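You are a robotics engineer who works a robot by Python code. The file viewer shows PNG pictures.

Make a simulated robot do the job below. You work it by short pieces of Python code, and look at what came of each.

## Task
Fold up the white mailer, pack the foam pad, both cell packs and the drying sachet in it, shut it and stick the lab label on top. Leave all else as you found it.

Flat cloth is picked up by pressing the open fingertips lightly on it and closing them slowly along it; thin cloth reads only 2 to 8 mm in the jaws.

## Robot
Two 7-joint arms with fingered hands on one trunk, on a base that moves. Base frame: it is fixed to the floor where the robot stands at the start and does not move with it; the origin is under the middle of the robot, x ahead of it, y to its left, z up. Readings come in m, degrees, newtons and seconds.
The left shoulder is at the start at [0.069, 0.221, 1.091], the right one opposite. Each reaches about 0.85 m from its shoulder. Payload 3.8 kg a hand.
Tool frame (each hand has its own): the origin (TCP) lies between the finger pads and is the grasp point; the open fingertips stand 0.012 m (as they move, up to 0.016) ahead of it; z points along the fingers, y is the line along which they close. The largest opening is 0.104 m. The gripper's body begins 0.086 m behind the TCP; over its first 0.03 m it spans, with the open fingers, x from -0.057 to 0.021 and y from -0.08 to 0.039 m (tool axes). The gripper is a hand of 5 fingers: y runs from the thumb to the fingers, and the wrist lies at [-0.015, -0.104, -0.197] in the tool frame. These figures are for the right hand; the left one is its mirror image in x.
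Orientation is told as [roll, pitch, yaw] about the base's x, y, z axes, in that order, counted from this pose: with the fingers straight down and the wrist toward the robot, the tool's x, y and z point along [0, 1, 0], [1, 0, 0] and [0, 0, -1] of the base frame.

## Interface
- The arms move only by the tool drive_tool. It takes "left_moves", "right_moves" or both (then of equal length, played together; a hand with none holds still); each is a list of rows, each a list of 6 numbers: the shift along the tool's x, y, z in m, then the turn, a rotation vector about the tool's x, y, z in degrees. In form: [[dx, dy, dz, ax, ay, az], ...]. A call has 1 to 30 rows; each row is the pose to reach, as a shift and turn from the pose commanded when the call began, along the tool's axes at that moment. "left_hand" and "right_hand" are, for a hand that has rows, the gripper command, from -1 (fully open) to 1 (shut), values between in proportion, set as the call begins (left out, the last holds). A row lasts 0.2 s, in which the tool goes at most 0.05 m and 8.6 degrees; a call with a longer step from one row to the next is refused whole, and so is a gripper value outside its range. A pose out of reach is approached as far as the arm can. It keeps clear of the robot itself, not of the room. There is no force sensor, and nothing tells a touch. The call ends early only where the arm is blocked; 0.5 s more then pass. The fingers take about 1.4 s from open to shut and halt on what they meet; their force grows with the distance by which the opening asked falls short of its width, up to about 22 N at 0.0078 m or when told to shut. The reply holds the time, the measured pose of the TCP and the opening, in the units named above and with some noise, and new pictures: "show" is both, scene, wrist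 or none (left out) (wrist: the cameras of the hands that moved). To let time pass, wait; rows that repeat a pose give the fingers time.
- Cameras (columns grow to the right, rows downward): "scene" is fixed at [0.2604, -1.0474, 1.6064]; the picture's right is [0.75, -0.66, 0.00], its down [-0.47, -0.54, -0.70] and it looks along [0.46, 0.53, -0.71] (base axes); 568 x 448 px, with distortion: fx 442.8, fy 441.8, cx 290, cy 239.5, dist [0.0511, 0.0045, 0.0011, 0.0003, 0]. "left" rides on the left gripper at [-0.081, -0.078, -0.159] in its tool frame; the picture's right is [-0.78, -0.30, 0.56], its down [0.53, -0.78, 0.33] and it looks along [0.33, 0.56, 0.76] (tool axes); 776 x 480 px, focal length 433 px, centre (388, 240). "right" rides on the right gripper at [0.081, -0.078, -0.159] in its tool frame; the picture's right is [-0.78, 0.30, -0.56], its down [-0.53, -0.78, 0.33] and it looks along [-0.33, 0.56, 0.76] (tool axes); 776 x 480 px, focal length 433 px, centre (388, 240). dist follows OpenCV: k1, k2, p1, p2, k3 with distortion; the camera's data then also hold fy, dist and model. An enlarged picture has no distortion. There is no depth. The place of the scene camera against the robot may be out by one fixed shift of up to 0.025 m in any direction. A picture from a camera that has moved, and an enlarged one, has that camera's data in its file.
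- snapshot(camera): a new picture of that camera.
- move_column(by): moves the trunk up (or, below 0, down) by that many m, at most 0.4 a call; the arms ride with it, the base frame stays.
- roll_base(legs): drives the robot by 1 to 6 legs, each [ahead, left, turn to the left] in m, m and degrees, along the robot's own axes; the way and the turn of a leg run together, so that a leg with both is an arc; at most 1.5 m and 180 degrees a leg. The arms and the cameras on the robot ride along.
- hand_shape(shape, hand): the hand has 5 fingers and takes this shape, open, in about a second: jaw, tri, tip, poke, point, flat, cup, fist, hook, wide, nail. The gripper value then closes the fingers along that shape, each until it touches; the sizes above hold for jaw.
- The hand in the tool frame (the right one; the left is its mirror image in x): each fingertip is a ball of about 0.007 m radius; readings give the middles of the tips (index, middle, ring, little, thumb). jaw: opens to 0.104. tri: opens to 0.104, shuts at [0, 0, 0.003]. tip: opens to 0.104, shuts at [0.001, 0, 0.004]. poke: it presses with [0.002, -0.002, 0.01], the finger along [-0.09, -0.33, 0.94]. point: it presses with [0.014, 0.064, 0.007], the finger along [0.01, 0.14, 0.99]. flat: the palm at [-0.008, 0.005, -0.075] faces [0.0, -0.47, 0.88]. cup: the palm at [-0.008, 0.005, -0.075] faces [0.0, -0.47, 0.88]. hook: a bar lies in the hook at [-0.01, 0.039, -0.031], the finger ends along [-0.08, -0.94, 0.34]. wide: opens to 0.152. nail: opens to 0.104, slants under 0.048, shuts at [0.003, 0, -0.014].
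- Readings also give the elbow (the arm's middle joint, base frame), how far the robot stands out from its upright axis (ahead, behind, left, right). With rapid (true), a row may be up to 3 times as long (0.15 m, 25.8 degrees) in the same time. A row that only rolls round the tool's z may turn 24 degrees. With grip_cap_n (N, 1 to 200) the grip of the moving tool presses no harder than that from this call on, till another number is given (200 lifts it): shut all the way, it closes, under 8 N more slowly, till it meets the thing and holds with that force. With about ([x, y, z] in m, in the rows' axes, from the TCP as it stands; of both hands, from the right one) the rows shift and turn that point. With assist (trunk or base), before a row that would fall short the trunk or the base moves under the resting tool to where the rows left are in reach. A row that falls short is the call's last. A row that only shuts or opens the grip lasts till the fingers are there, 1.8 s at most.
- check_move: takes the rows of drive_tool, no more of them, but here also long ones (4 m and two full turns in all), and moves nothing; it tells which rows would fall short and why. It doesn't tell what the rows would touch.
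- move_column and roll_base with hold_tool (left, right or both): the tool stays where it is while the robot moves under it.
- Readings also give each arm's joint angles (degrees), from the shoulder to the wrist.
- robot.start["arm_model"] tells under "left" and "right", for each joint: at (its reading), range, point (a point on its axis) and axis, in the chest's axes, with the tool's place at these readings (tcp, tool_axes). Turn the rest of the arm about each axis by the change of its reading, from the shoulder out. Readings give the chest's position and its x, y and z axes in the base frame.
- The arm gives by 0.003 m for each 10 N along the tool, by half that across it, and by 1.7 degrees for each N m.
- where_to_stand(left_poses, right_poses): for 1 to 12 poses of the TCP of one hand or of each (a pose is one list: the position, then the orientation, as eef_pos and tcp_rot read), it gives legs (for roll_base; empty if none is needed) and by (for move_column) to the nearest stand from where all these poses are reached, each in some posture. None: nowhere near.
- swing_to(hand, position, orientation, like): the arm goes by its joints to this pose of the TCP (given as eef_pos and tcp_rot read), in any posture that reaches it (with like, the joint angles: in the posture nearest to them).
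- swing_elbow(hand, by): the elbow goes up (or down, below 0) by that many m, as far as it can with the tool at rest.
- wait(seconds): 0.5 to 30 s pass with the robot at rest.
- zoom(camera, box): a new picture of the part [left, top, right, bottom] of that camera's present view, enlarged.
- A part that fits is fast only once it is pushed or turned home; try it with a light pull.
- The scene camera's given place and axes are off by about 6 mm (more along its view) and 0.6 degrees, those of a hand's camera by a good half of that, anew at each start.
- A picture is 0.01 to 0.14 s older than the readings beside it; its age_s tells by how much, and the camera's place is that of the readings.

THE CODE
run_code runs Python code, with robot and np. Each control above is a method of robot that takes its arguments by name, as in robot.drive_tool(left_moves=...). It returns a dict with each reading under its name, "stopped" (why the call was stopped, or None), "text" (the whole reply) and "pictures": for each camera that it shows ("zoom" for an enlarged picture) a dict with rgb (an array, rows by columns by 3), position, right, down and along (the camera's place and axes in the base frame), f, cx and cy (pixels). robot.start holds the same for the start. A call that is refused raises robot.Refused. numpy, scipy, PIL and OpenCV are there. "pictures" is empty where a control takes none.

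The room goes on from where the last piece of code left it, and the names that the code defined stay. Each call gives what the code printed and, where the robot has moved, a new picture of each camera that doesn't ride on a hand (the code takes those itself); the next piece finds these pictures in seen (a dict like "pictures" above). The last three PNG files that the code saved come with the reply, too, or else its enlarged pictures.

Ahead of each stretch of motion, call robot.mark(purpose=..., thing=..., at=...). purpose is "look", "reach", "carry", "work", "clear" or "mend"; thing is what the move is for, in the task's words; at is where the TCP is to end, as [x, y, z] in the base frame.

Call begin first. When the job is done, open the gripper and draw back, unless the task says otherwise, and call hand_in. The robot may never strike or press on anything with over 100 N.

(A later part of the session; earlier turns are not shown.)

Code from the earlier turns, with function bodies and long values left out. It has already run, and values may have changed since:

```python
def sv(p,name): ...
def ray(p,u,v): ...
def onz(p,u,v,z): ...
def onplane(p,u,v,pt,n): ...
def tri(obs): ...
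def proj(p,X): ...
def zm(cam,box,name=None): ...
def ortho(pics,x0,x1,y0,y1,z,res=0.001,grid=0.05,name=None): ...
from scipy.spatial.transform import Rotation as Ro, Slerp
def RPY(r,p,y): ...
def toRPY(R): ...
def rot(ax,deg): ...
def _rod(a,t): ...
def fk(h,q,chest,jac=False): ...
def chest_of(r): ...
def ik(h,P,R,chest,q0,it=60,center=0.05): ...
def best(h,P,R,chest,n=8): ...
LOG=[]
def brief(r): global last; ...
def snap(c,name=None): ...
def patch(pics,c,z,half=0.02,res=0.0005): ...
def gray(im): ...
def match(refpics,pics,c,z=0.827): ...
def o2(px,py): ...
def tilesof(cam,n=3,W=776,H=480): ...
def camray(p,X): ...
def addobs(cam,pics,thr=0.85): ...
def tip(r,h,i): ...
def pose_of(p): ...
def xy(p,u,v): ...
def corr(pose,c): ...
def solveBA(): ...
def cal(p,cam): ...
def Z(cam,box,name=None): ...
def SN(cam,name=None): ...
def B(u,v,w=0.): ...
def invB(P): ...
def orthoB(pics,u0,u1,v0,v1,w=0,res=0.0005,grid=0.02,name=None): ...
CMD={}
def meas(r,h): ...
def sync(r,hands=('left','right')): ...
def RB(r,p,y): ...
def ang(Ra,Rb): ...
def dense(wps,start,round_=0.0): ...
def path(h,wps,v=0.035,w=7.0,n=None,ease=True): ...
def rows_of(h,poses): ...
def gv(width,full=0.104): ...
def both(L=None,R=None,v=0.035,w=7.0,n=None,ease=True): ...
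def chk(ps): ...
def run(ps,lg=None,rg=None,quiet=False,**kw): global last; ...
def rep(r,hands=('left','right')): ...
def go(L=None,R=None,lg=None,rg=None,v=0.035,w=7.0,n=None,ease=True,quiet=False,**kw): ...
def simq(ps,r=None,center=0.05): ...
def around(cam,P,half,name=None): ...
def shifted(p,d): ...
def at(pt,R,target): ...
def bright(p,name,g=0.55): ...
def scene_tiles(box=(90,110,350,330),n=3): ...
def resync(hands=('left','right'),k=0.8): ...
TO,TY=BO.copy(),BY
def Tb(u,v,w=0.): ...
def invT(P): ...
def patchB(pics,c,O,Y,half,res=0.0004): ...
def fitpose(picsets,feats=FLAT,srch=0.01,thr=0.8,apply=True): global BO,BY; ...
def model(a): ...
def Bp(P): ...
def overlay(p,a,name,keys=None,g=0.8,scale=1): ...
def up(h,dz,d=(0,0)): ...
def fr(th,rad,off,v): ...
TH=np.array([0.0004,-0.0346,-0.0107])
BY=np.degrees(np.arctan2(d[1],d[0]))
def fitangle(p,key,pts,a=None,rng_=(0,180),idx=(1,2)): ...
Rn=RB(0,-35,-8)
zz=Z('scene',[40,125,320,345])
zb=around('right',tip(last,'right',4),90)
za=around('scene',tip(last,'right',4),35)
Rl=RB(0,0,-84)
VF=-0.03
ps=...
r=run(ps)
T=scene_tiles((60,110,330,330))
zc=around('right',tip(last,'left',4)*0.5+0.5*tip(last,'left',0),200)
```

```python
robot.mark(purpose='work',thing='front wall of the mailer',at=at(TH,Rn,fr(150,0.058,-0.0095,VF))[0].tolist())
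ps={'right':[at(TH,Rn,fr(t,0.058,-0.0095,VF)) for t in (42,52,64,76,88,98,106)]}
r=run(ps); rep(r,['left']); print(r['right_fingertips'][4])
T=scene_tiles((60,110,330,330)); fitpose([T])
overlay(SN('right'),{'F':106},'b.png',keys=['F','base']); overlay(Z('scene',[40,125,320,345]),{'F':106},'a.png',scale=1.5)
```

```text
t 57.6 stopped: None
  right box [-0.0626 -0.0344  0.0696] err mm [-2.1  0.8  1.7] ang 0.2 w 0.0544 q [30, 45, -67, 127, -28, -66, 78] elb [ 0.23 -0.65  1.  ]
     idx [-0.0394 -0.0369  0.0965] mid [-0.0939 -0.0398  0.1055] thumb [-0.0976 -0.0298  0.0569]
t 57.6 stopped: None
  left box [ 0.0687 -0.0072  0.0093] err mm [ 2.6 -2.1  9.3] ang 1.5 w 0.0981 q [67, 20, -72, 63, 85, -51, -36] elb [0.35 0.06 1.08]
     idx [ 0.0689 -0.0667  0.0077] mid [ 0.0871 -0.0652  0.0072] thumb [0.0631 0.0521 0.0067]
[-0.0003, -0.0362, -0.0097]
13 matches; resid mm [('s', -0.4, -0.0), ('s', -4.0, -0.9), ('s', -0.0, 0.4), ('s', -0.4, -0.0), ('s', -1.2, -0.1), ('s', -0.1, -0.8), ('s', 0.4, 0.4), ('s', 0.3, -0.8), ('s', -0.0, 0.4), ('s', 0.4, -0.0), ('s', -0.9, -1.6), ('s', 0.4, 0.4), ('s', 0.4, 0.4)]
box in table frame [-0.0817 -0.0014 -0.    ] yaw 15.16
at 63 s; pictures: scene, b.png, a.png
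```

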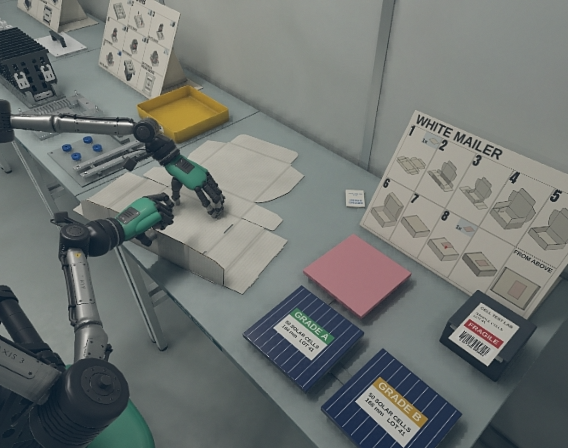

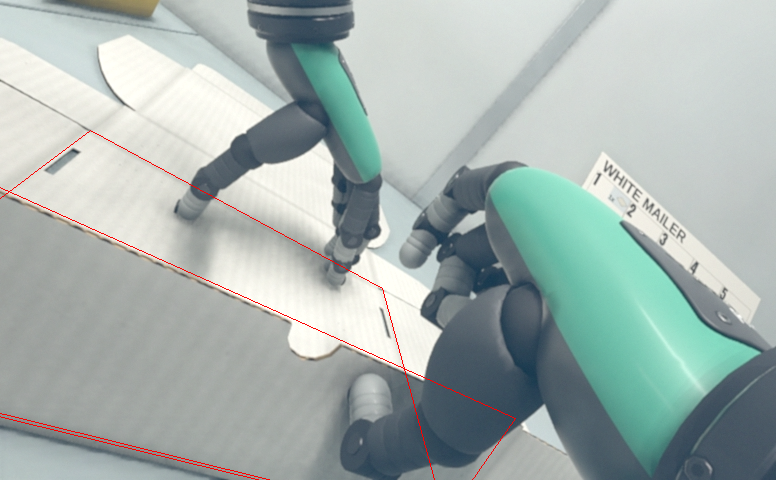

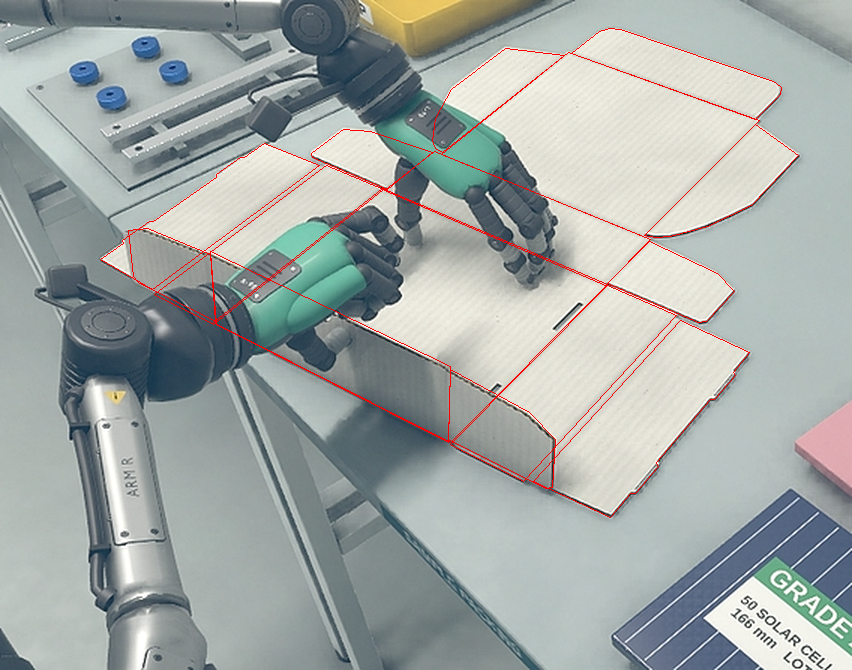

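```python
ps={'right':[at(TH,Rn,fr(t,0.057,-0.0095,VF)) for t in (114,126,137,146,151,152)]}
r=run(ps); pr=SN('right'); overlay(pr,{'F':150},'c.png',keys=['F','base']); zs=Z('scene',[100,190,260,316]); overlay(zs,{'F':150},'a.png',scale=1.5)
robot.mark(purpose='clear',thing='front wall of the mailer',at=at(TH,Rn,fr(72,0.057,-0.0095,VF))[0].tolist())
ps={'right':[at(TH,Rn,fr(t,0.057,-0.0095,VF)) for t in (144,130,114,98,84,74,72)]}
r=run(ps); pr=SN('right'); overlay(pr,{'F':90},'b.png',keys=['F','base'])
```

```text
t 66.9 stopped: None
  right box [-0.0247 -0.0327  0.049 ] err mm [-3.1  2.4  4.3] ang 0.3 w 0.0538 q [33, 40, -66, 117, -27, -61, 78] elb [ 0.24 -0.63  0.99]
     idx [-0.0014 -0.0351  0.0759] mid [-0.0559 -0.0383  0.0849] thumb [-0.0584 -0.0284  0.0398]
t 70.6 stopped: None
  right box [-0.0945 -0.0345  0.0593] err mm [-0.5  0.7 -1.5] ang 0.2 w 0.0541 q [26, 48, -67, 130, -33, -66, 81] elb [ 0.21 -0.66  1.  ]
     idx [-0.0715 -0.0369  0.0863] mid [-0.126  -0.0397  0.095 ] thumb [-0.1288 -0.0297  0.0481]
at 71 s; pictures: scene, c.png, a.png, b.png
```

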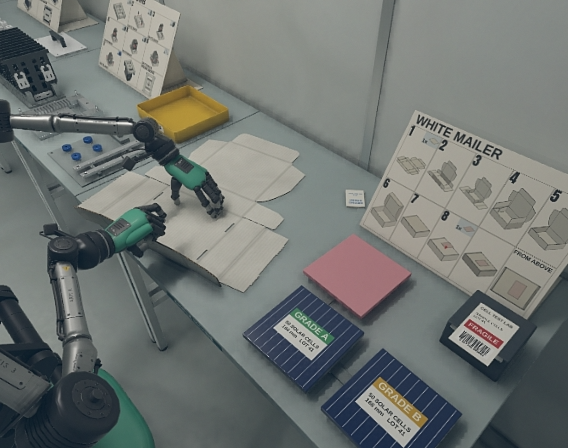

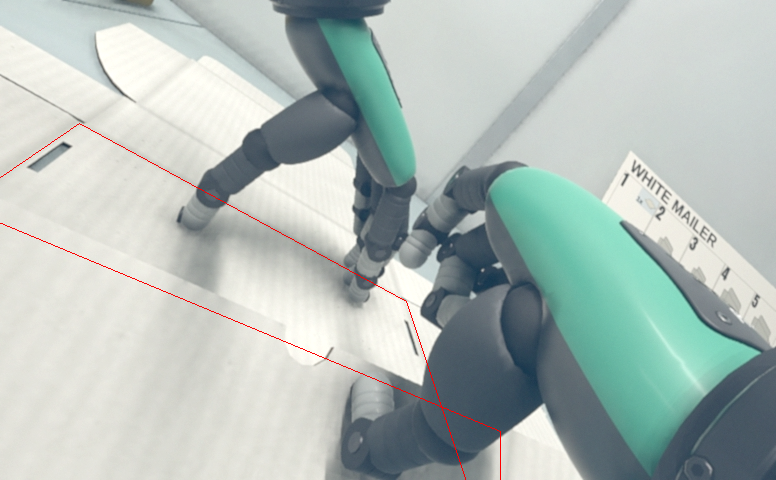

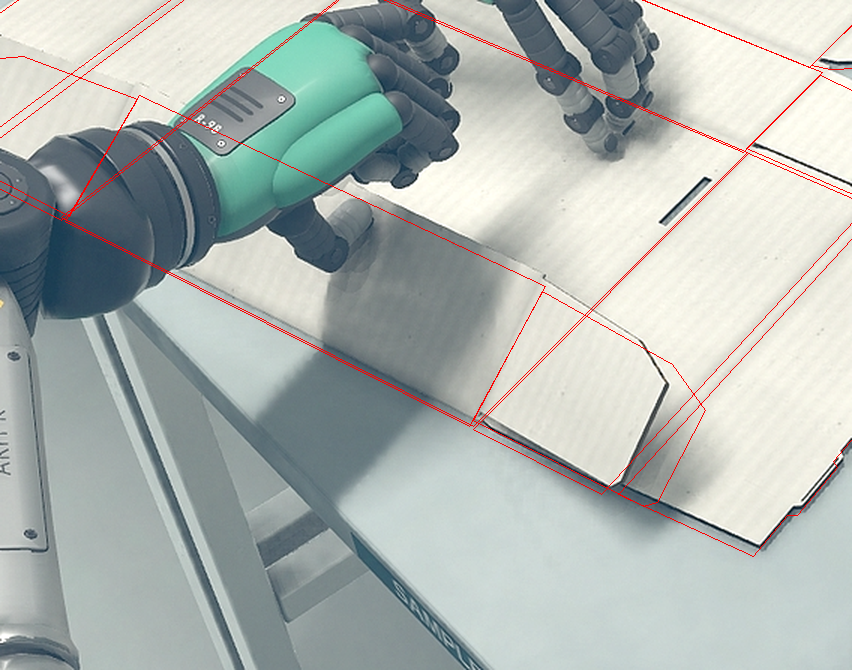

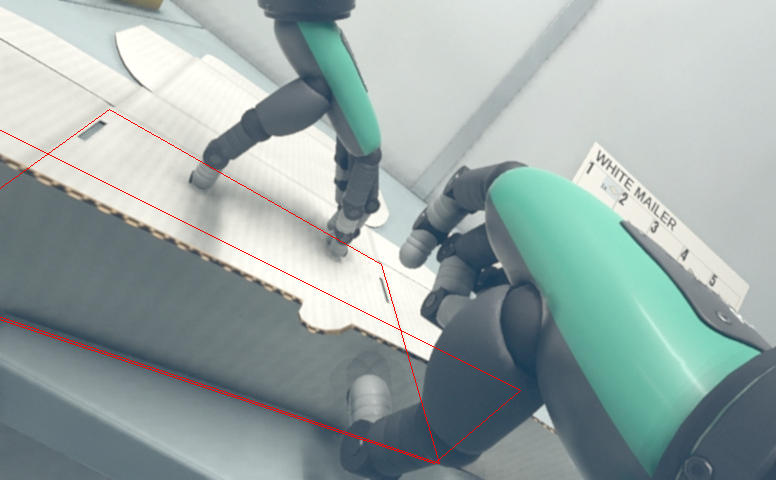

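```python
T=scene_tiles((60,110,330,330)); fitpose([T])
print('rest',fitangle(SN('right'),'F',[(10,163),(290,298),(420,356)],rng_=(30,140)))
zs=Z('scene',[60,180,260,338]); overlay(zs,{'F':80},'a.png',scale=2)
zl=SN('left'); overlay(zl,{'F':80},'b.png'); rep(last)
```

```text
16 matches; resid mm [('s', -3.5, -2.0), ('s', 0.0, 0.0), ('s', 0.0, 0.0), ('s', 0.1, 0.4), ('s', 0.0, 0.4), ('s', -3.2, 0.1), ('s', -0.1, -0.0), ('s', -0.1, 0.1), ('s', 1.8, -1.3), ('s', -0.0, -0.1), ('s', -0.2, -0.8), ('s', -0.0, -0.0), ('s', 0.4, 0.2), ('s', -1.4, -1.4), ('s', 0.0, 0.3), ('s', 0.4, -0.0)]
box in table frame [-0.0766 -0.0004 -0.    ] yaw 15.03
rest (np.float64(1.3355042043325929), np.float64(77.5))
t 70.6 stopped: None
  left box [ 0.0579 -0.0052  0.0091] err mm [ 0.5 -1.7  9.1] ang 1.6 w 0.0941 q [67, 20, -72, 63, 85, -51, -36] elb [0.35 0.06 1.07]
     idx [ 0.0587 -0.0647  0.0076] mid [ 0.0756 -0.0621  0.0068] thumb [0.0526 0.0504 0.0076]
  right box [-0.0997 -0.0344  0.0593] err mm [-0.5  0.7 -1.5] ang 0.2 w 0.0541 q [26, 48, -67, 130, -33, -66, 81] elb [ 0.21 -0.66  1.  ]
     idx [-0.0766 -0.0367  0.0863] mid [-0.1311 -0.0397  0.095 ] thumb [-0.1339 -0.0296  0.0481]
at 79 s; pictures: a.png, b.png
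```

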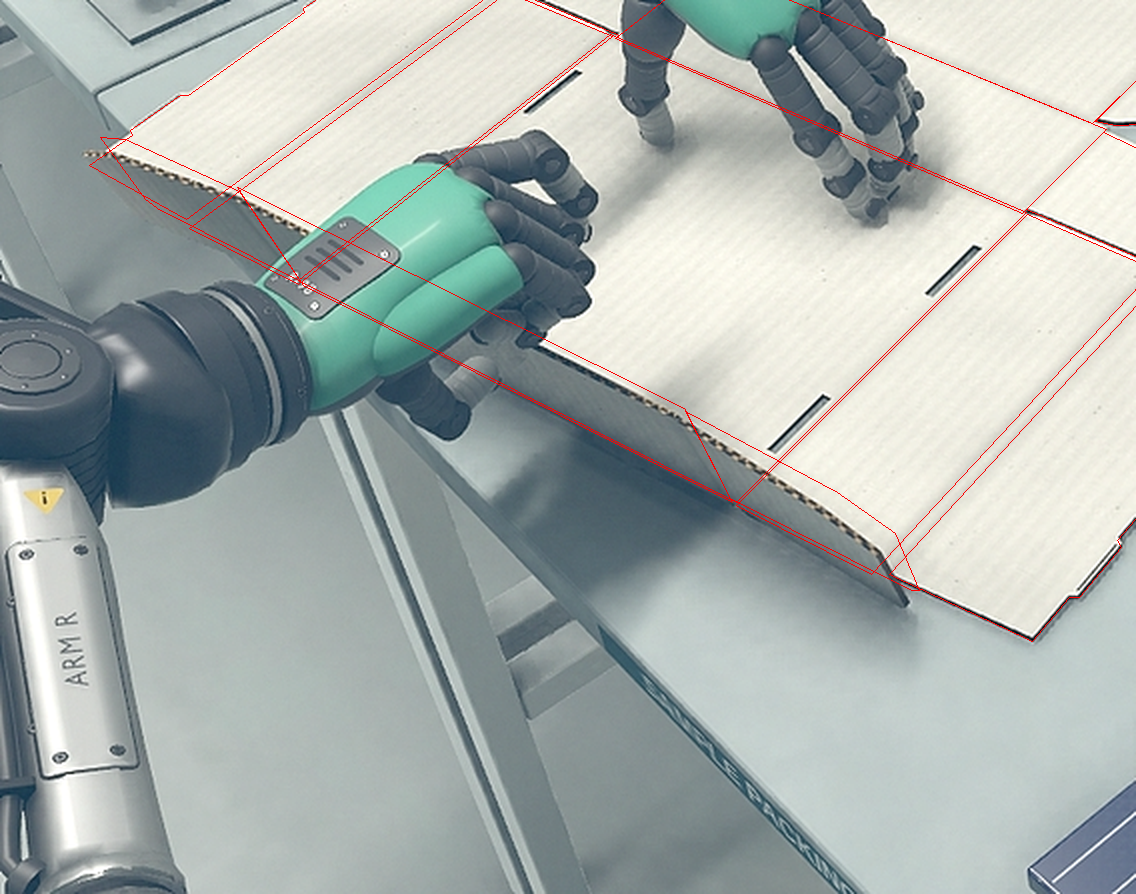

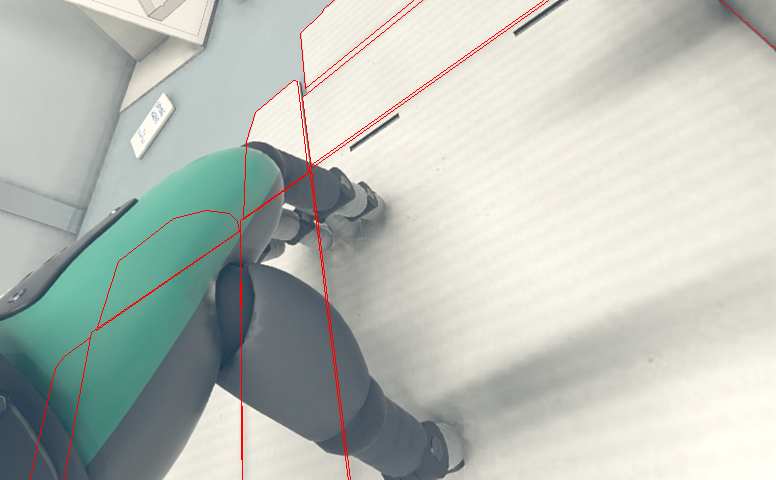

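```python
P,R=meas(last,'left'); c=P+R@np.array([0,0,-0.07])
za=around('scene',c,55); zb=around('right',P+R@np.array([0,0,-0.06]),235); bright(za,'a.png',0.6); bright(zb,'b.png',0.6)
P2,R2=meas(last,'right'); zc=around('scene',P2+R2@np.array([0,-0.03,-0.1]),75); bright(zc,'c.png',0.6)
RDH=last
```

```text
at 83 s; pictures: a.png, b.png, c.png
```

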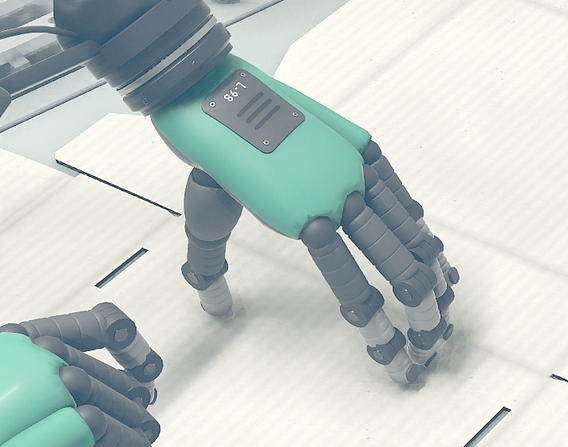

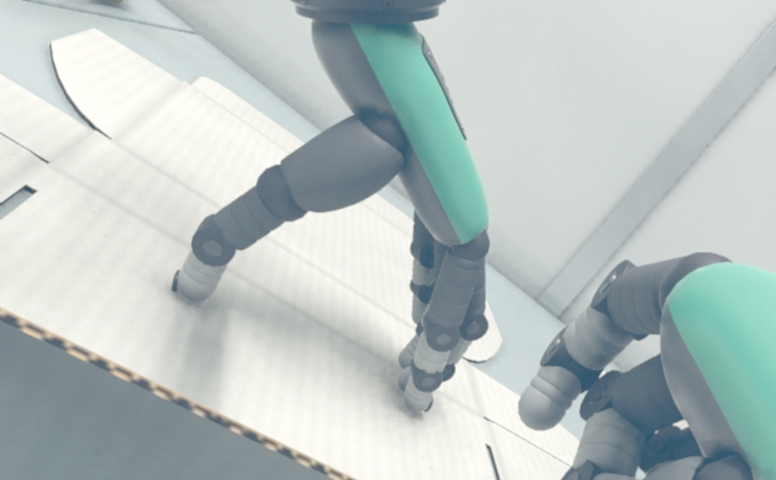

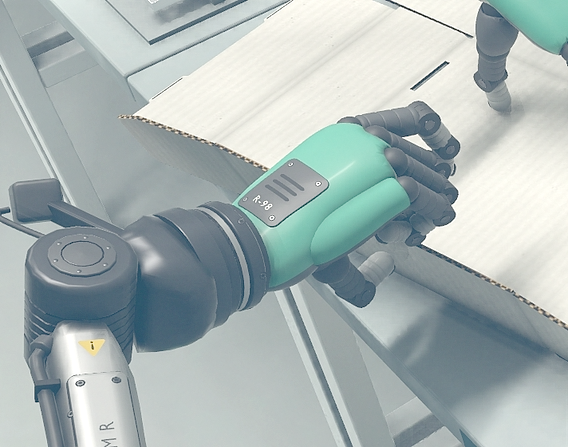

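```python
PTS={'idx MCP':((321,236),(468,247)),'idx PIP':((361,306),(441,333)),'idx DIP':((386,346),(428,375)),'idx tip':((408,371),(417,400)),
'mid PIP':((414,285),(473,326)),'th IP':((204,272),(214,243)),'th MCP':((207,236),(283,192)),'th tip':((216,303),(197,285)),'th CMC':((214,178),(375,147)),'flange':((178,72),(368,5))}
for k,(a,b) in PTS.items():
    X,e=tri([(za,*a),(zb,*b)]); print(k,np.round(R.T@(X-P)*[-1,1,1],4),e)
for k,a,x in[('mid MCP',(358,208),0.005),('ring MCP',(372,175),0.024),('lit MCP',(370,152),0.042),('mid DIP',(426,332),0.011)]:
    print(k,np.round(R.T@(onplane(za,*a,P+R[:,0]*x,R[:,0])-P)*[-1,1,1],4))
for k,a,x in[('R idx MCP',(358,127),0.014),('R idx PIP',(424,118),0.008),('R idx DIP',(446,145),0.004),('R mid MCP',(378,137),-0.006),('R mid PIP',(445,168),-0.01),('R ring MCP',(395,160),-0.025),('R ring PIP',(447,193),-0.028),('R lit MCP',(406,188),-0.044),('R lit PIP',(441,215),-0.045),('R lit DIP',(415,236),-0.042),('j6 cap',(82,255),-0.015),('cam',(35,198),0.081)]:
    print(k,np.round(R2.T@(onplane(zc,*a,P2+R2[:,0]*x,R2[:,0])-P2),4))
p,r_,pts=fk('right',last['right_joint angles'],chest_of(last)); print((pts-p)@r_)
```

```text
idx MCP [ 0.0078  0.0294 -0.0773] [0.0009, 0.0009]
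idx PIP [ 0.0074  0.0441 -0.0365] [0.0004, 0.0004]
idx DIP [ 0.0063  0.0533 -0.0131] [0.0001, 0.0001]
idx tip [0.0016 0.06   0.0047] [0.0002, 0.0002]
mid PIP [-0.01    0.0647 -0.0419] [0.0012, 0.0012]
th IP [-0.0013 -0.0588 -0.02  ] [0.0009, 0.0009]
th MCP [ 0.0036 -0.0461 -0.0534] [0.003, 0.003]
th tip [-0.0012 -0.0563  0.0004] [0.0005, 0.0005]
th CMC [ 0.0065 -0.0285 -0.0923] [0.0005, 0.0005]
flange [-0.0156 -0.0541 -0.1319] [0.0009, 0.0009]
mid MCP [-0.005   0.0445 -0.0884]
ring MCP [-0.024   0.0414 -0.0935]
lit MCP [-0.042   0.0285 -0.091 ]
mid DIP [-0.011   0.0658 -0.0126]
R idx MCP [ 0.014   0.0351 -0.0731]
R idx PIP [ 0.008   0.0572 -0.0378]
R idx DIP [ 0.004   0.049  -0.0141]
R mid MCP [-0.006   0.0371 -0.0765]
R mid PIP [-0.01    0.0378 -0.0202]
R ring MCP [-0.025   0.0316 -0.0759]
R ring PIP [-0.028   0.027  -0.0282]
R lit MCP [-0.044   0.0223 -0.0777]
R lit PIP [-0.045   0.0163 -0.0425]
R lit DIP [-0.042  -0.0011 -0.0486]
j6 cap [-0.015  -0.0753 -0.2144]
cam [ 0.081  -0.0799 -0.1768]
[[-0.0259 -0.1521 -0.4927]
 [-0.0943 -0.1594 -0.498 ]
 [-0.1619 -0.1807 -0.4464]
 [-0.3039 -0.2225 -0.3023]
 [-0.2164 -0.185  -0.2492]
 [-0.0149 -0.1044 -0.1972]
 [-0.015  -0.0714 -0.1533]]
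at 83 s; pictures: none, as the robot has not moved
```

```python
def chain(pts,rs,name,step=0.007):
    out=[]
    for (a,b,ra,rb) in zip(pts[:-1],pts[1:],rs[:-1],rs[1:]):
        a=np.array(a);b=np.array(b);n=max(1,int(np.linalg.norm(b-a)/step))
        out+=[(*(a+(b-a)*k/n),ra+(rb-ra)*k/n,name) for k in range(n)]
    return out+[(*pts[-1],rs[-1],name+'_tip')]
MCP={'idx':(0.012,0.032,-0.076),'mid':(-0.006,0.038,-0.079),'ring':(-0.025,0.033,-0.079),'lit':(-0.044,0.023,-0.079)}
CURL={'mid':[(-0.01,0.034,-0.029),(-0.01,0.008,-0.031),(-0.0096,-0.004,-0.047)],'ring':[(-0.028,0.027,-0.033),(-0.026,0.002,-0.037),(-0.0246,-0.007,-0.055)],'lit':[(-0.045,0.016,-0.043),(-0.042,-0.002,-0.049),(-0.036,-0.007,-0.063)]}
JO={'idx':[(0.008,0.045,-0.036),(0.006,0.053,-0.014),(0.006,0.059,0.003)],'mid':[(-0.01,0.064,-0.041),(-0.011,0.065,-0.013),(-0.011,0.059,0.004)],'ring':[(-0.027,0.056,-0.042),(-0.028,0.06,-0.017),(-0.028,0.06,0)],'lit':[(-0.044,0.043,-0.053),(-0.043,0.052,-0.035),(-0.043,0.057,-0.019)],'th':[(0.002,-0.046,-0.053),(0,-0.057,-0.02),(0,-0.059,0.002)]}
JS={'idx':[(0.009,0.02,-0.035),(0.007,0.013,-0.012),(0.006,0.007,0.004)],'mid':[(-0.009,0.033,-0.032),(-0.011,0.02,-0.008),(-0.011,0.007,0.004)],'ring':[(-0.027,0.028,-0.035),(-0.027,0.018,-0.013),(-0.027,0.008,0)],'lit':[(-0.044,0.018,-0.046),(-0.043,0.014,-0.027),(-0.042,0.01,-0.012)],'th':[(0.002,-0.027,-0.05),(0,-0.016,-0.018),(0,-0.008,0.003)]}
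NL={'idx':[(0.008,0.056,-0.04),(0.004,0.049,-0.016),(0.001,0.034,-0.009)],'th':[(0.002,-0.047,-0.054),(0,-0.053,-0.021),(0.0004,-0.035,-0.011)],**CURL}
NO={'idx':JO['idx'][:2]+[(0.001,0.0585,0.0034)],'th':JO['th'],**CURL}
def mix(A,Bq,f): return {k:[tuple(np.array(a)*(1-f)+np.array(b)*f) for a,b in zip(A[k],Bq[k])] for k in A}
def jaw(width): return mix(JS,JO,width/0.104)
def handmodel(F,h='right'):
    S=[]
    for k in MCP: S+=chain([MCP[k]]+F[k],[0.0095,0.009,0.008,0.007],k)
    S+=chain([(0.005,-0.028,-0.092)]+F['th'],[0.017,0.011,0.0095,0.0078],'th')
    for x,k in zip((0.008,-0.008,-0.024,-0.04),MCP): S+=chain([(x*0.7-0.005,-0.045,-0.125),(x,MCP[k][1]-0.008,-0.085)],[0.018,0.014],'palm',0.012)
    S+=chain([(-0.015,-0.066,-0.146),(-0.015,-0.104,-0.197)],[0.037,0.045],'wrist',0.02)
    S+=[(0.086,-0.083,-0.168,0.028,'cam'),(0.05,-0.09,-0.18,0.015,'cam')]
    A=np.array([s[:4] for s in S],float)
    if h=='left': A[:,0]*=-1
    return A,np.array([s[4] for s in S])
def polydist(X,poly):
    n=np.cross(poly[1]-poly[0],poly[-1]-poly[0]); n/=np.linalg.norm(n); e1=(poly[1]-poly[0])/np.linalg.norm(poly[1]-poly[0]); e2=np.cross(n,e1)
    q=np.c_[(X-poly[0])@e1,(X-poly[0])@e2]; d=(X-poly[0])@n; p2=np.c_[(poly-poly[0])@e1,(poly-poly[0])@e2]
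    a=p2; b=np.roll(p2,-1,0); ab=b-a
    t=np.clip(((q[:,None]-a)*ab).sum(2)/(ab*ab).sum(1),0,1); de=np.linalg.norm(q[:,None]-a-t[...,None]*ab,axis=2).min(1)
    cr=((a[:,1]>q[:,1:2])!=(b[:,1]>q[:,1:2]))&(q[:,0:1]<ab[:,0]*(q[:,1:2]-a[:,1])/np.where(abs(ab[:,1])<1e-12,1e-12,ab[:,1])+a[:,0]); ins=cr.sum(1)%2==1
    return np.where(ins,abs(d),np.hypot(d,de))-0.0015
def clear(HM,Pb,Rb,polys,skip=(),table=True):
    A,nm=HM; X=Pb+A[:,:3]@Rb.T; out={}
    for k,poly in polys.items():
        d=polydist(X,poly)-A[:,3]
        for (pk,hk) in skip:
            if pk==k or pk=='*': d=np.where(np.char.startswith(nm,hk),1,d)
        i=d.argmin(); out[k]=(d[i],nm[i])
    if table: d=X[:,2]-A[:,3]+0.003; i=d.argmin(); out['table']=(d[i],nm[i])
    return out
def worst(c,n=3): return [(k,str(v[1]),round(float(v[0])*1000)) for k,v in sorted(c.items(),key=lambda a:a[1][0])[:n]]
def bk(th,rad,off,v):
    t=np.radians(th); return np.array([0.1015+rad*np.cos(t)-off*np.sin(t),v,-0.0015+rad*np.sin(t)+off*np.cos(t)])
from scipy.optimize import minimize
def search(F,fing,th,rad,v,n=600,seed=0,keys=('B','BR','lid','DR','SR','IR')):
    HM=handmodel(F); polys={k:p for k,p in model({'B':th}).items() if k in keys}; tp=np.array(F[fing][-1]); C=bk(th,rad,-0.009,v); out=[]
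    rg=np.random.default_rng(seed); Rs=Ro.random(n*6,random_state=seed).as_matrix()
    for Rm in Rs:
        P=C-Rm@tp; wr=P+Rm@np.array([-0.015,-0.104,-0.197])
        if wr[2]<0.07 or wr[1]>-0.1 or wr[0]>0.2: continue
        c=clear(HM,P,Rm,polys,skip=[('*',fing+'_tip')]); m=min(x[0] for x in c.values())
        out.append((m,Rm,wr,c))
    out.sort(key=lambda a:-a[0]); return out
for nmS,F,fing in(('jaw',JO,'idx'),('nail',NL,'idx'),('nail',NL,'th'),('tipopen',NO,'idx'),('tipopen',NO,'th')):
    print(nmS,fing)
    for th in(25,60,95,140):
        o=search(F,fing,th,0.06,-0.11,n=500)
        print('  ',th,[(round(a[0]*1000),np.round(toRPY(a[1])).astype(int).tolist(),np.round(a[2],2).tolist()) for a in o[:3]])
```

```text
jaw idx
   25 [(-6, [-58, 36, 157], [0.15, -0.28, 0.21]), (-6, [-74, 38, 119], [0.04, -0.27, 0.18]), (-7, [-39, 55, -153], [0.17, -0.23, 0.25])]
   60 [(2, [78, 29, 42], [0.17, -0.35, 0.14]), (2, [72, 19, 41], [0.16, -0.35, 0.14]), (0, [69, 8, 35], [0.12, -0.36, 0.12])]
   95 [(5, [62, -8, 58], [0.17, -0.35, 0.11]), (4, [52, 10, 52], [0.15, -0.33, 0.19]), (4, [31, -1, 77], [0.18, -0.3, 0.22])]
   140 [(8, [2, 1, 129], [0.18, -0.22, 0.24]), (8, [9, 13, 106], [0.14, -0.2, 0.27]), (8, [13, 14, 89], [0.12, -0.22, 0.27])]
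nail idx
   25 [(-3, [17, 39, -70], [0.09, -0.14, 0.24]), (-5, [-22, 61, -116], [0.17, -0.22, 0.22]), (-5, [-18, 61, -110], [0.17, -0.21, 0.23])]
   60 [(0, [80, 5, 49], [0.19, -0.34, 0.07]), (-3, [41, 41, -58], [0.02, -0.17, 0.24]), (-4, [56, 23, -51], [-0.04, -0.14, 0.19])]
   95 [(5, [52, 10, 52], [0.16, -0.3, 0.18]), (5, [47, 15, 46], [0.14, -0.29, 0.21]), (4, [35, -2, 70], [0.17, -0.29, 0.2])]
   140 [(6, [13, -18, 59], [0.01, -0.3, 0.17]), (6, [20, -2, 52], [0.04, -0.27, 0.21]), (6, [52, 10, 52], [0.11, -0.3, 0.17])]
nail th
   25 [(-5, [-25, -25, 131], [0.2, -0.26, 0.15]), (-7, [-12, -4, 112], [0.17, -0.2, 0.2]), (-7, [-59, 9, 155], [0.14, -0.27, 0.13])]
   60 [(-1, [-51, -16, 160], [0.19, -0.27, 0.15]), (-3, [53, -39, 50], [0.19, -0.3, 0.08]), (-5, [-67, -9, 164], [0.17, -0.29, 0.12])]
   95 [(-1, [14, -63, 98], [0.19, -0.29, 0.08]), (-1, [22, -50, 84], [0.17, -0.29, 0.11]), (-1, [7, -42, 89], [0.14, -0.28, 0.15])]
   140 [(3, [17, 27, 37], [0.12, -0.15, 0.23]), (3, [21, -26, 114], [0.19, -0.2, 0.17]), (3, [42, -6, 87], [0.19, -0.2, 0.16])]
tipopen idx
   25 [(-2, [-118, 89, 164], [0.19, -0.31, 0.18]), (-3, [-61, 77, -147], [0.19, -0.29, 0.2]), (-4, [83, 67, 9], [0.13, -0.32, 0.17])]
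   60 [(1, [83, 67, 9], [0.11, -0.32, 0.2]), (1, [73, 56, 13], [0.13, -0.31, 0.21]), (0, [76, 72, -4], [0.11, -0.31, 0.21])]
   95 [(4, [52, 10, 52], [0.15, -0.33, 0.19]), (4, [47, 15, 46], [0.13, -0.31, 0.22]), (3, [62, -8, 58], [0.17, -0.35, 0.11])]
   140 [(9, [43, 41, 48], [0.15, -0.23, 0.25]), (9, [-20, 52, -45], [0.14, -0.11, 0.29]), (9, [37, 45, 42], [0.14, -0.21, 0.27])]
tipopen th
   25 [(-7, [-20, -29, 115], [0.17, -0.25, 0.16]), (-7, [40, -27, -19], [0.02, -0.21, 0.12]), (-7, [-27, -17, 142], [0.19, -0.23, 0.18])]
   60 [(1, [77, -6, 25], [0.18, -0.31, 0.07]), (1, [66, -5, 30], [0.19, -0.3, 0.11]), (0, [60, -8, 32], [0.19, -0.29, 0.12])]
   95 [(4, [69, 8, 35], [0.18, -0.29, 0.12]), (4, [35, 12, 47], [0.19, -0.21, 0.22]), (4, [56, -3, 39], [0.18, -0.28, 0.15])]
   140 [(6, [35, -2, 70], [0.16, -0.2, 0.2]), (6, [31, -1, 77], [0.16, -0.18, 0.21]), (6, [35, 12, 47], [0.15, -0.21, 0.2])]
at 83 s; pictures: none, as the robot has not moved
```

```python
def plateR(th,al,be,ro):
    t=np.radians(th); er=np.array([np.cos(t),0,np.sin(t)]); n=np.array([-np.sin(t),0,np.cos(t)]); ev=np.array([0,1.,0]); a,b=np.radians([al,be])
    z=np.cos(b)*(np.cos(a)*ev-np.sin(a)*er)-np.sin(b)*n; y=-n-z*(-n@z); y/=np.linalg.norm(y); return np.c_[np.cross(y,z),y,z]@rot([0,0,1],ro)
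HMo=handmodel(NO); IDX=np.array(NO['idx'][-1])
def sweep_cost(th,x,ret=False):
    al,be,ro,rad,v,off=x; Rm=plateR(th,al,be,ro); P=bk(th,rad/1000,off/1000,v/1000)-Rm@IDX
    polys={k:p for k,p in model({'B':th,'F':78}).items() if k in('B','BR','lid','DR','FR','F','tuck')}
    A,nm=HMo; X=P+A[:,:3]@Rm.T; D=np.array([polydist(X,p)-A[:,3] for p in polys.values()]).min(0)*1000
    isf=(nm=='idx_tip')|((nm=='idx')&(A[:,2]>-0.03)); marg=np.where(isf,0,np.where(np.isin(nm,['cam','wrist']),25,7))
    tb=(X[:,2]-A[:,3])*1000; wr=P+Rm@np.array([-0.015,-0.104,-0.197])
    c=(np.minimum(D-marg,0)**2).sum()+(np.minimum(tb-np.where(isf,1,np.where(nm=='wrist',55,10)),0)**2).sum()
    c+=0.3*(off+8.5)**2+0.5*(v+105)**2+(0.01 if th<80 else 0.3)*(rad-58)**2+0.02*max(wr[0]*1000-80,0)**2
    if ret: return P,Rm,wr,worst(clear(HMo,P,Rm,polys,skip=[('*','idx_tip')]),3)
    return c
x=np.array([20,28,0,76,-108,-16.]); prev=None; SW=[]
for th in(15,28,42,58,75,92,108,124,140):
    f=lambda x:sweep_cost(th,x)+(0 if prev is None else 0.01*ang(prev,plateR(th,*x[:3]))**2)
    s_=minimize(f,x,method='Powell',options=dict(maxfev=900,xtol=0.1,ftol=0.01)); x=s_.x; P,Rm,wr,w_=sweep_cost(th,x,True)
    print(th,np.round(x).tolist(),'cost %.0f'%s_.fun,'dR',None if prev is None else round(ang(prev,Rm)),'wrist',np.round(wr,2),w_); prev=Rm; SW.append((th,x.copy()))
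```

```text
15 [-34.0, 69.0, -42.0, 81.0, -105.0, -13.0] cost 55 dR None wrist [ 0.04 -0.01  0.2 ] [('lid', 'idx', -6), ('DR', 'idx', 1), ('table', 'idx_tip', 3)]
28 [-30.0, 71.0, -36.0, 58.0, -105.0, -13.0] cost 50 dR 10 wrist [-0.01 -0.01  0.18] [('B', 'idx', -5), ('lid', 'idx', 1), ('DR', 'idx', 7)]
42 [-30.0, 72.0, -33.0, 58.0, -105.0, -13.0] cost 51 dR 13 wrist [-0.04 -0.    0.16] [('B', 'idx', -5), ('lid', 'idx', 1), ('DR', 'idx', 6)]
58 [-31.0, 73.0, -31.0, 58.0, -105.0, -13.0] cost 51 dR 15 wrist [-0.08  0.    0.12] [('B', 'idx', -5), ('lid', 'idx', 1), ('DR', 'idx', 6)]
75 [-61.0, 74.0, -31.0, 58.0, -105.0, -13.0] cost 61 dR 34 wrist [-0.09  0.01  0.12] [('B', 'idx', -5), ('lid', 'idx', 0), ('DR', 'idx', 5)]
92 [-106.0, 74.0, -36.0, 58.0, -105.0, -13.0] cost 70 dR 44 wrist [-0.12 -0.02  0.14] [('B', 'idx', -6), ('lid', 'idx', 1), ('DR', 'idx', 5)]
108 [-167.0, 75.0, -72.0, 61.0, -105.0, -12.0] cost 433 dR 28 wrist [-0.14 -0.05  0.14] [('lid', 'th_tip', -8), ('DR', 'th_tip', -7), ('B', 'idx', -6)]
124 [-221.0, 27.0, -63.0, 68.0, -105.0, 11.0] cost 236 dR 77 wrist [-0.18 -0.09  0.14] [('lid', 'lit', 2), ('DR', 'lit', 5), ('B', 'idx', 9)]
140 [-245.0, 2.0, -68.0, 76.0, -112.0, 36.0] cost 1192 dR 26 wrist [-0.2  -0.17  0.14] [('F', 'palm', -1), ('FR', 'palm', 0), ('DR', 'lit', 0)]
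at 83 s; pictures: none, as the robot has not moved
```

```python
def sweep_cost(th,x,ret=False):
    al,be,ro,rad,v,off=x; Rm=plateR(th,al,be,ro); P=bk(th,rad/1000,off/1000,v/1000)-Rm@IDX
    polys={k:p for k,p in model({'B':th,'F':78}).items() if k in('B','BR','lid','DR','FR','F','tuck')}
    A,nm=HMo; X=P+A[:,:3]@Rm.T; D=np.array([polydist(X,p)-A[:,3] for p in polys.values()]).min(0)*1000
    isf=(nm=='idx_tip')|(nm=='idx'); marg=np.where(isf,0,np.where(np.isin(nm,['cam','wrist']),22,6))
    tb=(X[:,2]-A[:,3])*1000; wr=P+Rm@np.array([-0.015,-0.104,-0.197])
    c=(np.where(isf,6,1)*np.minimum(D-marg,0)**2).sum()+(np.minimum(tb-np.where(isf,1,np.where(nm=='wrist',40,8)),0)**2).sum()
    c+=0.4*(off+8.5)**2+0.3*(v+108)**2+(0.01 if th<100 else 0.3)*(rad-58)**2+0.02*max(wr[0]*1000-90,0)**2
    if ret: return P,Rm,wr,worst(clear(HMo,P,Rm,polys),4)
    return c
bnds=[(0,60),(-50,32),(-70,70),(52,90),(-116,-100),(-24,-8)]
x=np.array([15,25,0,72,-110,-20.]); prev=None; SW=[]
for th in(20,32,45,60,76,92,108,124,140):
    f=lambda x:sweep_cost(th,x)+(0 if prev is None else 0.02*ang(prev,plateR(th,*x[:3]))**2)
    cands=[minimize(f,x0,method='L-BFGS-B',bounds=bnds,options=dict(maxfun=500,eps=0.05)) for x0 in (x,np.array([x[0],x[1]-15,x[2]-15,62,-110,-10]).clip(*np.array(bnds).T))]
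    s_=min(cands,key=lambda a:a.fun); x=s_.x; P,Rm,wr,w_=sweep_cost(th,x,True)
    print(th,np.round(x).tolist(),'cost %.0f'%s_.fun,'dR',None if prev is None else round(ang(prev,Rm)),'wrist',np.round(wr,2),w_); prev=Rm; SW.append((th,x.copy()))
```

```text
20 [0.0, 8.0, 9.0, 66.0, -116.0, -14.0] cost 51 dR None wrist [ 0.11 -0.29  0.19] [('BR', 'idx', -1), ('DR', 'idx', -1), ('B', 'idx', 2), ('table', 'idx_tip', 4)]
32 [1.0, 6.0, 21.0, 64.0, -113.0, -13.0] cost 28 dR 2 wrist [ 0.11 -0.3   0.19] [('DR', 'idx', -1), ('BR', 'idx', -1), ('B', 'idx', 2), ('lid', 'idx', 4)]
45 [0.0, 6.0, 35.0, 62.0, -109.0, -14.0] cost 15 dR 3 wrist [ 0.1  -0.29  0.21] [('DR', 'idx', 0), ('BR', 'idx', 0), ('B', 'idx', 1), ('lid', 'idx', 4)]
60 [1.0, 2.0, 50.0, 61.0, -108.0, -10.0] cost 1 dR 4 wrist [ 0.09 -0.3   0.21] [('BR', 'idx', 0), ('DR', 'idx', 0), ('B', 'idx', 0), ('lid', 'idx', 1)]
76 [0.0, 4.0, 60.0, 61.0, -108.0, -9.0] cost 1 dR 6 wrist [ 0.05 -0.3   0.21] [('BR', 'idx', 0), ('B', 'idx', 0), ('DR', 'idx', 0), ('lid', 'idx', 1)]
92 [0.0, 8.0, 66.0, 62.0, -109.0, -9.0] cost 4 dR 11 wrist [-0.  -0.3  0.2] [('BR', 'idx', 0), ('DR', 'idx', 0), ('B', 'idx', 0), ('lid', 'idx', 1)]
108 [4.0, 7.0, 66.0, 60.0, -109.0, -9.0] cost 9 dR 16 wrist [-0.06 -0.29  0.17] [('BR', 'idx', 0), ('DR', 'idx', 0), ('B', 'idx', 0), ('lid', 'idx', 2)]
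124 [4.0, 7.0, 66.0, 60.0, -109.0, -9.0] cost 9 dR 16 wrist [-0.1  -0.29  0.12] [('BR', 'idx', 0), ('DR', 'idx', 0), ('B', 'idx', 0), ('lid', 'idx', 2)]
140 [11.0, -50.0, 70.0, 58.0, -108.0, -24.0] cost 527 dR 57 wrist [ 0.   -0.26  0.25] [('DR', 'th_tip', -8), ('lid', 'th_tip', -5), ('B', 'idx_tip', 15), ('BR', 'idx_tip', 19)]
at 83 s; pictures: none, as the robot has not moved
```

```python
for th in(132,140):
    o=[minimize(lambda x:sweep_cost(th,x),x0,method='L-BFGS-B',bounds=[(0,40),(-25,32),(30,80),(52,90),(-116,-100),(-14,-8)],options=dict(maxfun=500,eps=0.05)) for x0 in([10,5,66,60,-109,-9],[20,-5,60,60,-109,-9])]
    s_=min(o,key=lambda a:a.fun); P,Rm,wr,w_=sweep_cost(th,s_.x,True); print(th,np.round(s_.x).tolist(),'cost %.0f'%s_.fun,np.round(wr,2),w_)
def RT(r,p,y): return rot([0,0,1],TY)@RPY(r,p,y)
def Wd(Pb,Rb): return (Bp(Pb),rot([0,0,1],BY)@Rb)
IDXL=np.array([-0.0058,0.0587,0.003])
def leanL(yawT,lean): return rot([0,0,1],TY+yawT)@rot([0,1,0],-lean)@RPY(0,0,-90)
yb=BY-TY
p1=B(-0.083,-0.108,0.011); p1T=invT(p1); print('index start, table frame',p1T)
pend=Tb(-0.216-0.031,p1T[1]-0.002,0.010)
Lw=[up('left',0.016),at(IDXL,leanL(yb-5,6),p1+[0,0,0.004]),at(IDXL,leanL(0,6),pend)]
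Rins=rot([0,0,1],TY+3)@plateR(10,10,22,0)
Rw=[(CMD['right'][0]+rot([0,0,1],BY)@np.array([0.0,-0.06,0.035]),RB(0,-35,0)),(Tb(-0.09,-0.27,0.15),RT(30,-30,10)),at(IDX,Rins,Tb(0.035,-0.20,0.10))]
pr_=path('right',Rw,v=0.04,w=8); print(len(pr_),ang(CMD['right'][1],Rins))
pl_=path('left',Lw[:2],v=0.03); print(len(pl_))
chk({'right':pr_}); simq({'right':pr_})
```

```text
132 [9.0, -3.0, 54.0, 57.0, -109.0, -8.0] cost 2 [-0.11 -0.29  0.09] [('B', 'idx_tip', 0), ('BR', 'idx', 1), ('DR', 'idx', 1), ('lid', 'idx', 3)]
140 [20.0, -20.0, 34.0, 59.0, -114.0, -8.0] cost 18 [-0.1  -0.31  0.09] [('B', 'idx_tip', 0), ('BR', 'idx', 2), ('DR', 'idx', 3), ('lid', 'idx', 4)]
index start, table frame [-0.1288 -0.1262  0.011 ]
24 118.18097522004798
7
every row is in reach
right fingertips at the last pose, as now bent (base frame): [[0.705, -0.438, 0.95], [0.693, -0.462, 0.998], [0.678, -0.472, 1.001], [0.669, -0.481, 1.003], [0.687, -0.416, 1.013]]
right end [ 146.   24. -147.   91.   28.   47.  172.] worst (0, 9, array([ 70.,  85., -83., 109., -64.,  12., 172.])) emax 0.6166 elbow zmin 1.03
at 85 s; pictures: scene
```

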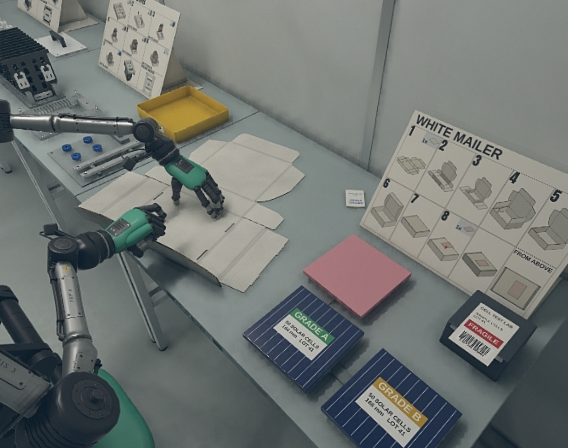

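```python
ch=chest_of(last)
KEY=[(14,8,20,4,70,-112,-17),(22,4,12,11,67,-111,-15),(32,3,8,20,65,-110,-13),(45,2,6,33,63,-109,-12),(60,2,4,46,61,-108,-10),(76,2,4,56,61,-108,-9),(92,3,5,62,61,-108,-9),(108,5,4,62,60,-108,-9),(122,7,1,58,59,-108,-9),(132,12,-6,50,58,-109,-8.5),(141,19,-17,38,58,-111,-8)]
def keypose(k):
    th,al,be,ro,rad,v,off=k; Rm=plateR(th,al,be,ro); return bk(th,rad/1000,off/1000,v/1000)-Rm@IDX,Rm
O_,Y_=Tb(-0.155,-0.015),TY+3
def Wd2(Pb,Rb): return (O_+rot([0,0,1],Y_)@Pb,rot([0,0,1],Y_)@Rb)
poses=[Wd2(*keypose(k)) for k in KEY]
sols=best('right',*poses[0],ch,n=30); seen_=[]
for mg,q,el in sols:
    if any(np.abs(q-s_).max()<25 for s_ in seen_): continue
    seen_.append(q); qq=q.copy(); tr=[]
    for P,R in poses: qq,e,m,pts=ik('right',P,R,ch,qq,it=25); tr.append((round(m),round(e*1000),round(pts[3][2],2)))
    print(q,el,'->',np.round(qq),'min margin',min(t[0] for t in tr),'err',max(t[1] for t in tr),'elbow z',min(t[2] for t in tr))
print(last['right_joint angles'])
```

```text
[ 79.  33. -91.  54. -63.  62. -93.] [ 0.37 -0.59  1.13] -> [  -3.   18.    5.   99.  -89.   56. -172.] min margin 0 err 81 elbow z 0.92
[ 71.  32. -72.  54. 102. -69.  89.] [ 0.36 -0.59  1.1 ] -> [ -3.  27.  -1.  99.  99. -48. -12.] min margin 40 err 0 elbow z 0.94
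[ 66.  30. -61.  54. -87.  73. -90.] [ 0.35 -0.58  1.08] -> [  -3.   18.    5.   99.  -89.   56. -172.] min margin 0 err 81 elbow z 0.92
[ 60.  26. -46.  54.  81. -79.  90.] [ 0.35 -0.57  1.06] -> [ -3.  26.  -0.  99.  98. -49. -12.] min margin 37 err 0 elbow z 0.94
[ 53.  16. -21.  54.  58. -89.  86.] [ 0.34 -0.53  1.03] -> [ -3.  25.   0.  99.  97. -50. -12.] min margin 29 err 0 elbow z 0.93
[  55.  -11.   32.   54.    2. -101.   65.] [ 0.35 -0.42  1.03] -> [ -3.  23.   2.  99.  95. -51. -12.] min margin 15 err 0 elbow z 0.93
[  93.  -21.  119.   54.  103.   81. -142.] [ 0.39 -0.37  1.17] -> [  60.  -23.  114.  118.  164.  113. -172.] min margin 0 err 572 elbow z 1.03
[ 87. -23. 107.  54. -66. -85.  40.] [ 0.38 -0.37  1.15] -> [  95.  -17.  145.   99.  -37. -105.  -91.] min margin 0 err 1 elbow z 1.15
[26.0, 48.2, -67.3, 130.3, -33.1, -66.2, 80.7]
at 85 s; pictures: none, as the robot has not moved
```

```python
def jway(h,start,qa,goal,qb,n=14,lift=0.0):
    ch=chest_of(last); qa,ea,_,_=ik(h,*start,ch,qa,it=25,center=0); qb,eb,_,_=ik(h,*goal,ch,qb,it=25,center=0); out=[]
    assert ea<0.003 and eb<0.003,(ea,eb)
    for t in np.linspace(0,1,n+1)[1:]:
        p,r_,_=fk(h,qa+(qb-qa)*t,ch); out.append((p+[0,0,lift*np.sin(np.pi*t)],r_))
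    out[-1]=goal; return out
def toB(P,R): return invB(P),rot([0,0,1],-BY)@R
def pathclear(h,poses,F,a,keys=None,skip=()):
    HM=handmodel(F,h); polys={k:p for k,p in model(a).items() if keys is None or k in keys}
    return [worst(clear(HM,*toB(P,R),polys,skip),1)[0] for P,R in poses]
w1=(CMD['right'][0]+rot([0,0,1],BY)@np.array([0.0,-0.05,0.045]),RB(0,-35,-8))
hover=at(IDX,Rins,Tb(0.04,-0.19,0.09))
Rw=[w1]+jway('right',w1,last['right_joint angles'],hover,[72,34,-70,58,100,-70,89])
pr_=path('right',Rw,v=0.04,w=8); print(len(pr_))
print([np.round(invT(p[0]),2).tolist() for p in pr_]); print(pathclear('right',pr_,NO,{'F':78}))
chk({'right':pr_}); simq({'right':pr_})
```

```text
21
[[-0.16, -0.08, 0.08], [-0.15, -0.1, 0.1], [-0.14, -0.11, 0.1], [-0.13, -0.13, 0.07], [-0.11, -0.15, 0.05], [-0.1, -0.16, 0.03], [-0.09, -0.18, 0.02], [-0.08, -0.19, 0.0], [-0.07, -0.2, -0.01], [-0.06, -0.21, -0.01], [-0.06, -0.21, -0.01], [-0.05, -0.21, -0.01], [-0.04, -0.21, -0.0], [-0.04, -0.21, 0.01], [-0.03, -0.21, 0.02], [-0.02, -0.2, 0.04], [-0.01, -0.19, 0.06], [-0.0, -0.19, 0.08], [0.01, -0.18, 0.1], [0.02, -0.18, 0.12], [0.03, -0.17, 0.14]]
[('F', 'th_tip', 25), ('F', 'th_tip', 21), ('F', 'th_tip', 17), ('F', 'th_tip', 12), ('F', 'th', 5), ('FR', 'th', -6), ('FR', 'th', -11), ('table', 'th_tip', -9), ('table', 'th_tip', -13), ('table', 'idx_tip', -23), ('table', 'idx_tip', -30), ('table', 'idx_tip', -33), ('table', 'idx_tip', -33), ('table', 'idx_tip', -28), ('table', 'idx_tip', -20), ('table', 'idx_tip', -7), ('IR', 'idx_tip', 5), ('IR', 'idx_tip', 23), ('IR', 'idx_tip', 42), ('IR', 'idx_tip', 63), ('IR', 'idx_tip', 83)]
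every row is in reach
right fingertips at the last pose, as now bent (base frame): [[0.71, -0.428, 0.94], [0.697, -0.452, 0.988], [0.683, -0.462, 0.991], [0.673, -0.471, 0.993], [0.692, -0.406, 1.003]]
right end [ 75.  32. -57.  47.  93. -87.  83.] worst (8, 1, array([ 24.,  56., -59., 136., -25., -63.,  78.])) emax 0.0000 elbow zmin 1.01
at 85 s; pictures: scene
```

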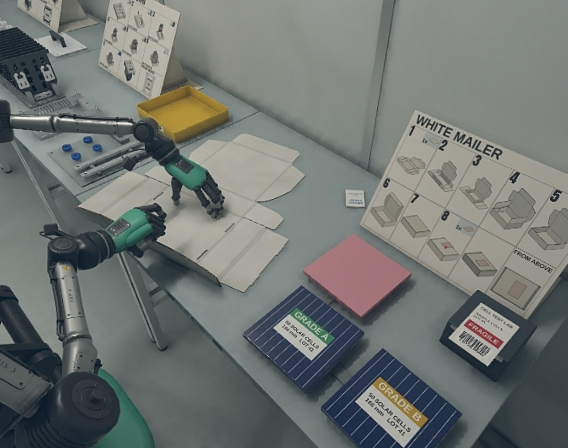

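```python
def jway(h,start,qa,goal,qb,n=14,lift=0.0):
    ch=chest_of(last); qa,ea,_,_=ik(h,*start,ch,qa,it=25,center=0); qb,eb,_,_=ik(h,*goal,ch,qb,it=25,center=0); out=[]
    assert ea<0.003 and eb<0.003,(ea,eb)
    for t in np.linspace(0,1,n+1)[1:]:
        p,r_,_=fk(h,qa+(qb-qa)*t,ch); out.append((start[0]+(goal[0]-start[0])*t+[0,0,lift*np.sin(np.pi*t)],r_))
    out[-1]=goal; return out
def pathfrom(h,start,wps,**kw):
    keep=CMD[h]; CMD[h]=start
    try: return path(h,wps,**kw)
    finally: CMD[h]=keep
def handgap(pl,pr,FL,FR):
    AL,nl=handmodel(FL,'left'); AR,nr=handmodel(FR,'right'); o=[]
    for (Pl,Rl_),(Pr,Rr_) in zip(pl,pr):
        X=Pl+AL[:,:3]@Rl_.T; Y=Pr+AR[:,:3]@Rr_.T; D=np.linalg.norm(X[:,None]-Y,axis=2)-AL[:,3:4]-AR[:,3]; i,j=np.unravel_index(D.argmin(),D.shape); o.append((round(D.min()*1000),str(nl[i]),str(nr[j])))
    return min(o),int(np.argmin([a[0] for a in o]))
Rw=[w1]+jway('right',w1,last['right_joint angles'],hover,[72,34,-70,58,100,-70,89],lift=0.02)
Rw=[(P+rot([0,0,1],TY)@np.array([0,-0.06*np.sin(np.pi*k/(len(Rw)-1)),0]),R) for k,(P,R) in enumerate(Rw)]
pr_=path('right',Rw,v=0.04,w=8,n=22)
a=path('left',[up('left',0.017)],n=3); b=pathfrom('left',a[-1],[at(IDXL,leanL(yb-5,6),p1+[0,0,0.003])],n=9); c_=pathfrom('left',b[-1],[at(IDXL,leanL(0,6),pend)],n=8)
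pl_=[CMD['left']]*2+a+b+c_; print(len(pl_))
print(pathclear('right',pr_,NO,{'F':78})); print(pathclear('left',pl_[:14],JO,{'F':78},keys=['F','FR','FL'])[-4:],handgap(pl_,pr_,JO,NO))
ps={'left':pl_,'right':pr_}; chk(ps); simq(ps)
```

```text
22
[('F', 'th_tip', 25), ('F', 'th_tip', 22), ('F', 'th_tip', 21), ('F', 'th_tip', 22), ('F', 'th_tip', 25), ('F', 'th_tip', 30), ('F', 'th_tip', 37), ('F', 'th_tip', 47), ('F', 'th_tip', 58), ('F', 'th_tip', 70), ('FR', 'th_tip', 82), ('FR', 'th_tip', 94), ('FR', 'th_tip', 107), ('IR', 'idx_tip', 114), ('IR', 'idx_tip', 109), ('IR', 'idx_tip', 105), ('IR', 'idx_tip', 101), ('IR', 'idx_tip', 96), ('IR', 'idx_tip', 92), ('IR', 'idx_tip', 89), ('IR', 'idx_tip', 86), ('IR', 'idx_tip', 83)]
[('table', 'idx_tip', 10), ('table', 'idx_tip', 10), ('table', 'idx_tip', 10), ('table', 'idx_tip', 10)] ((80, 'palm_tip', 'th_tip'), 11)
every row is in reach
left fingertips at the last pose, as now bent (base frame): [[0.426, -0.376, 0.836], [0.443, -0.375, 0.836], [0.46, -0.375, 0.842], [0.472, -0.372, 0.863], [0.427, -0.258, 0.837]]
right fingertips at the last pose, as now bent (base frame): [[0.71, -0.428, 0.94], [0.697, -0.452, 0.988], [0.683, -0.462, 0.991], [0.673, -0.471, 0.993], [0.692, -0.406, 1.003]]
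left end [ 51.  27. -73. 109.  58. -59. -20.] worst (35, 21, array([ 51.,  27., -73., 109.,  58., -59., -20.])) emax 0.0000 elbow zmin 1.02
right end [ 79.  34. -66.  47. 100. -84.  83.] worst (7, 2, array([ 24.,  58., -55., 137., -19., -64.,  76.])) emax 0.0000 elbow zmin 1.01
at 85 s; pictures: scene
```

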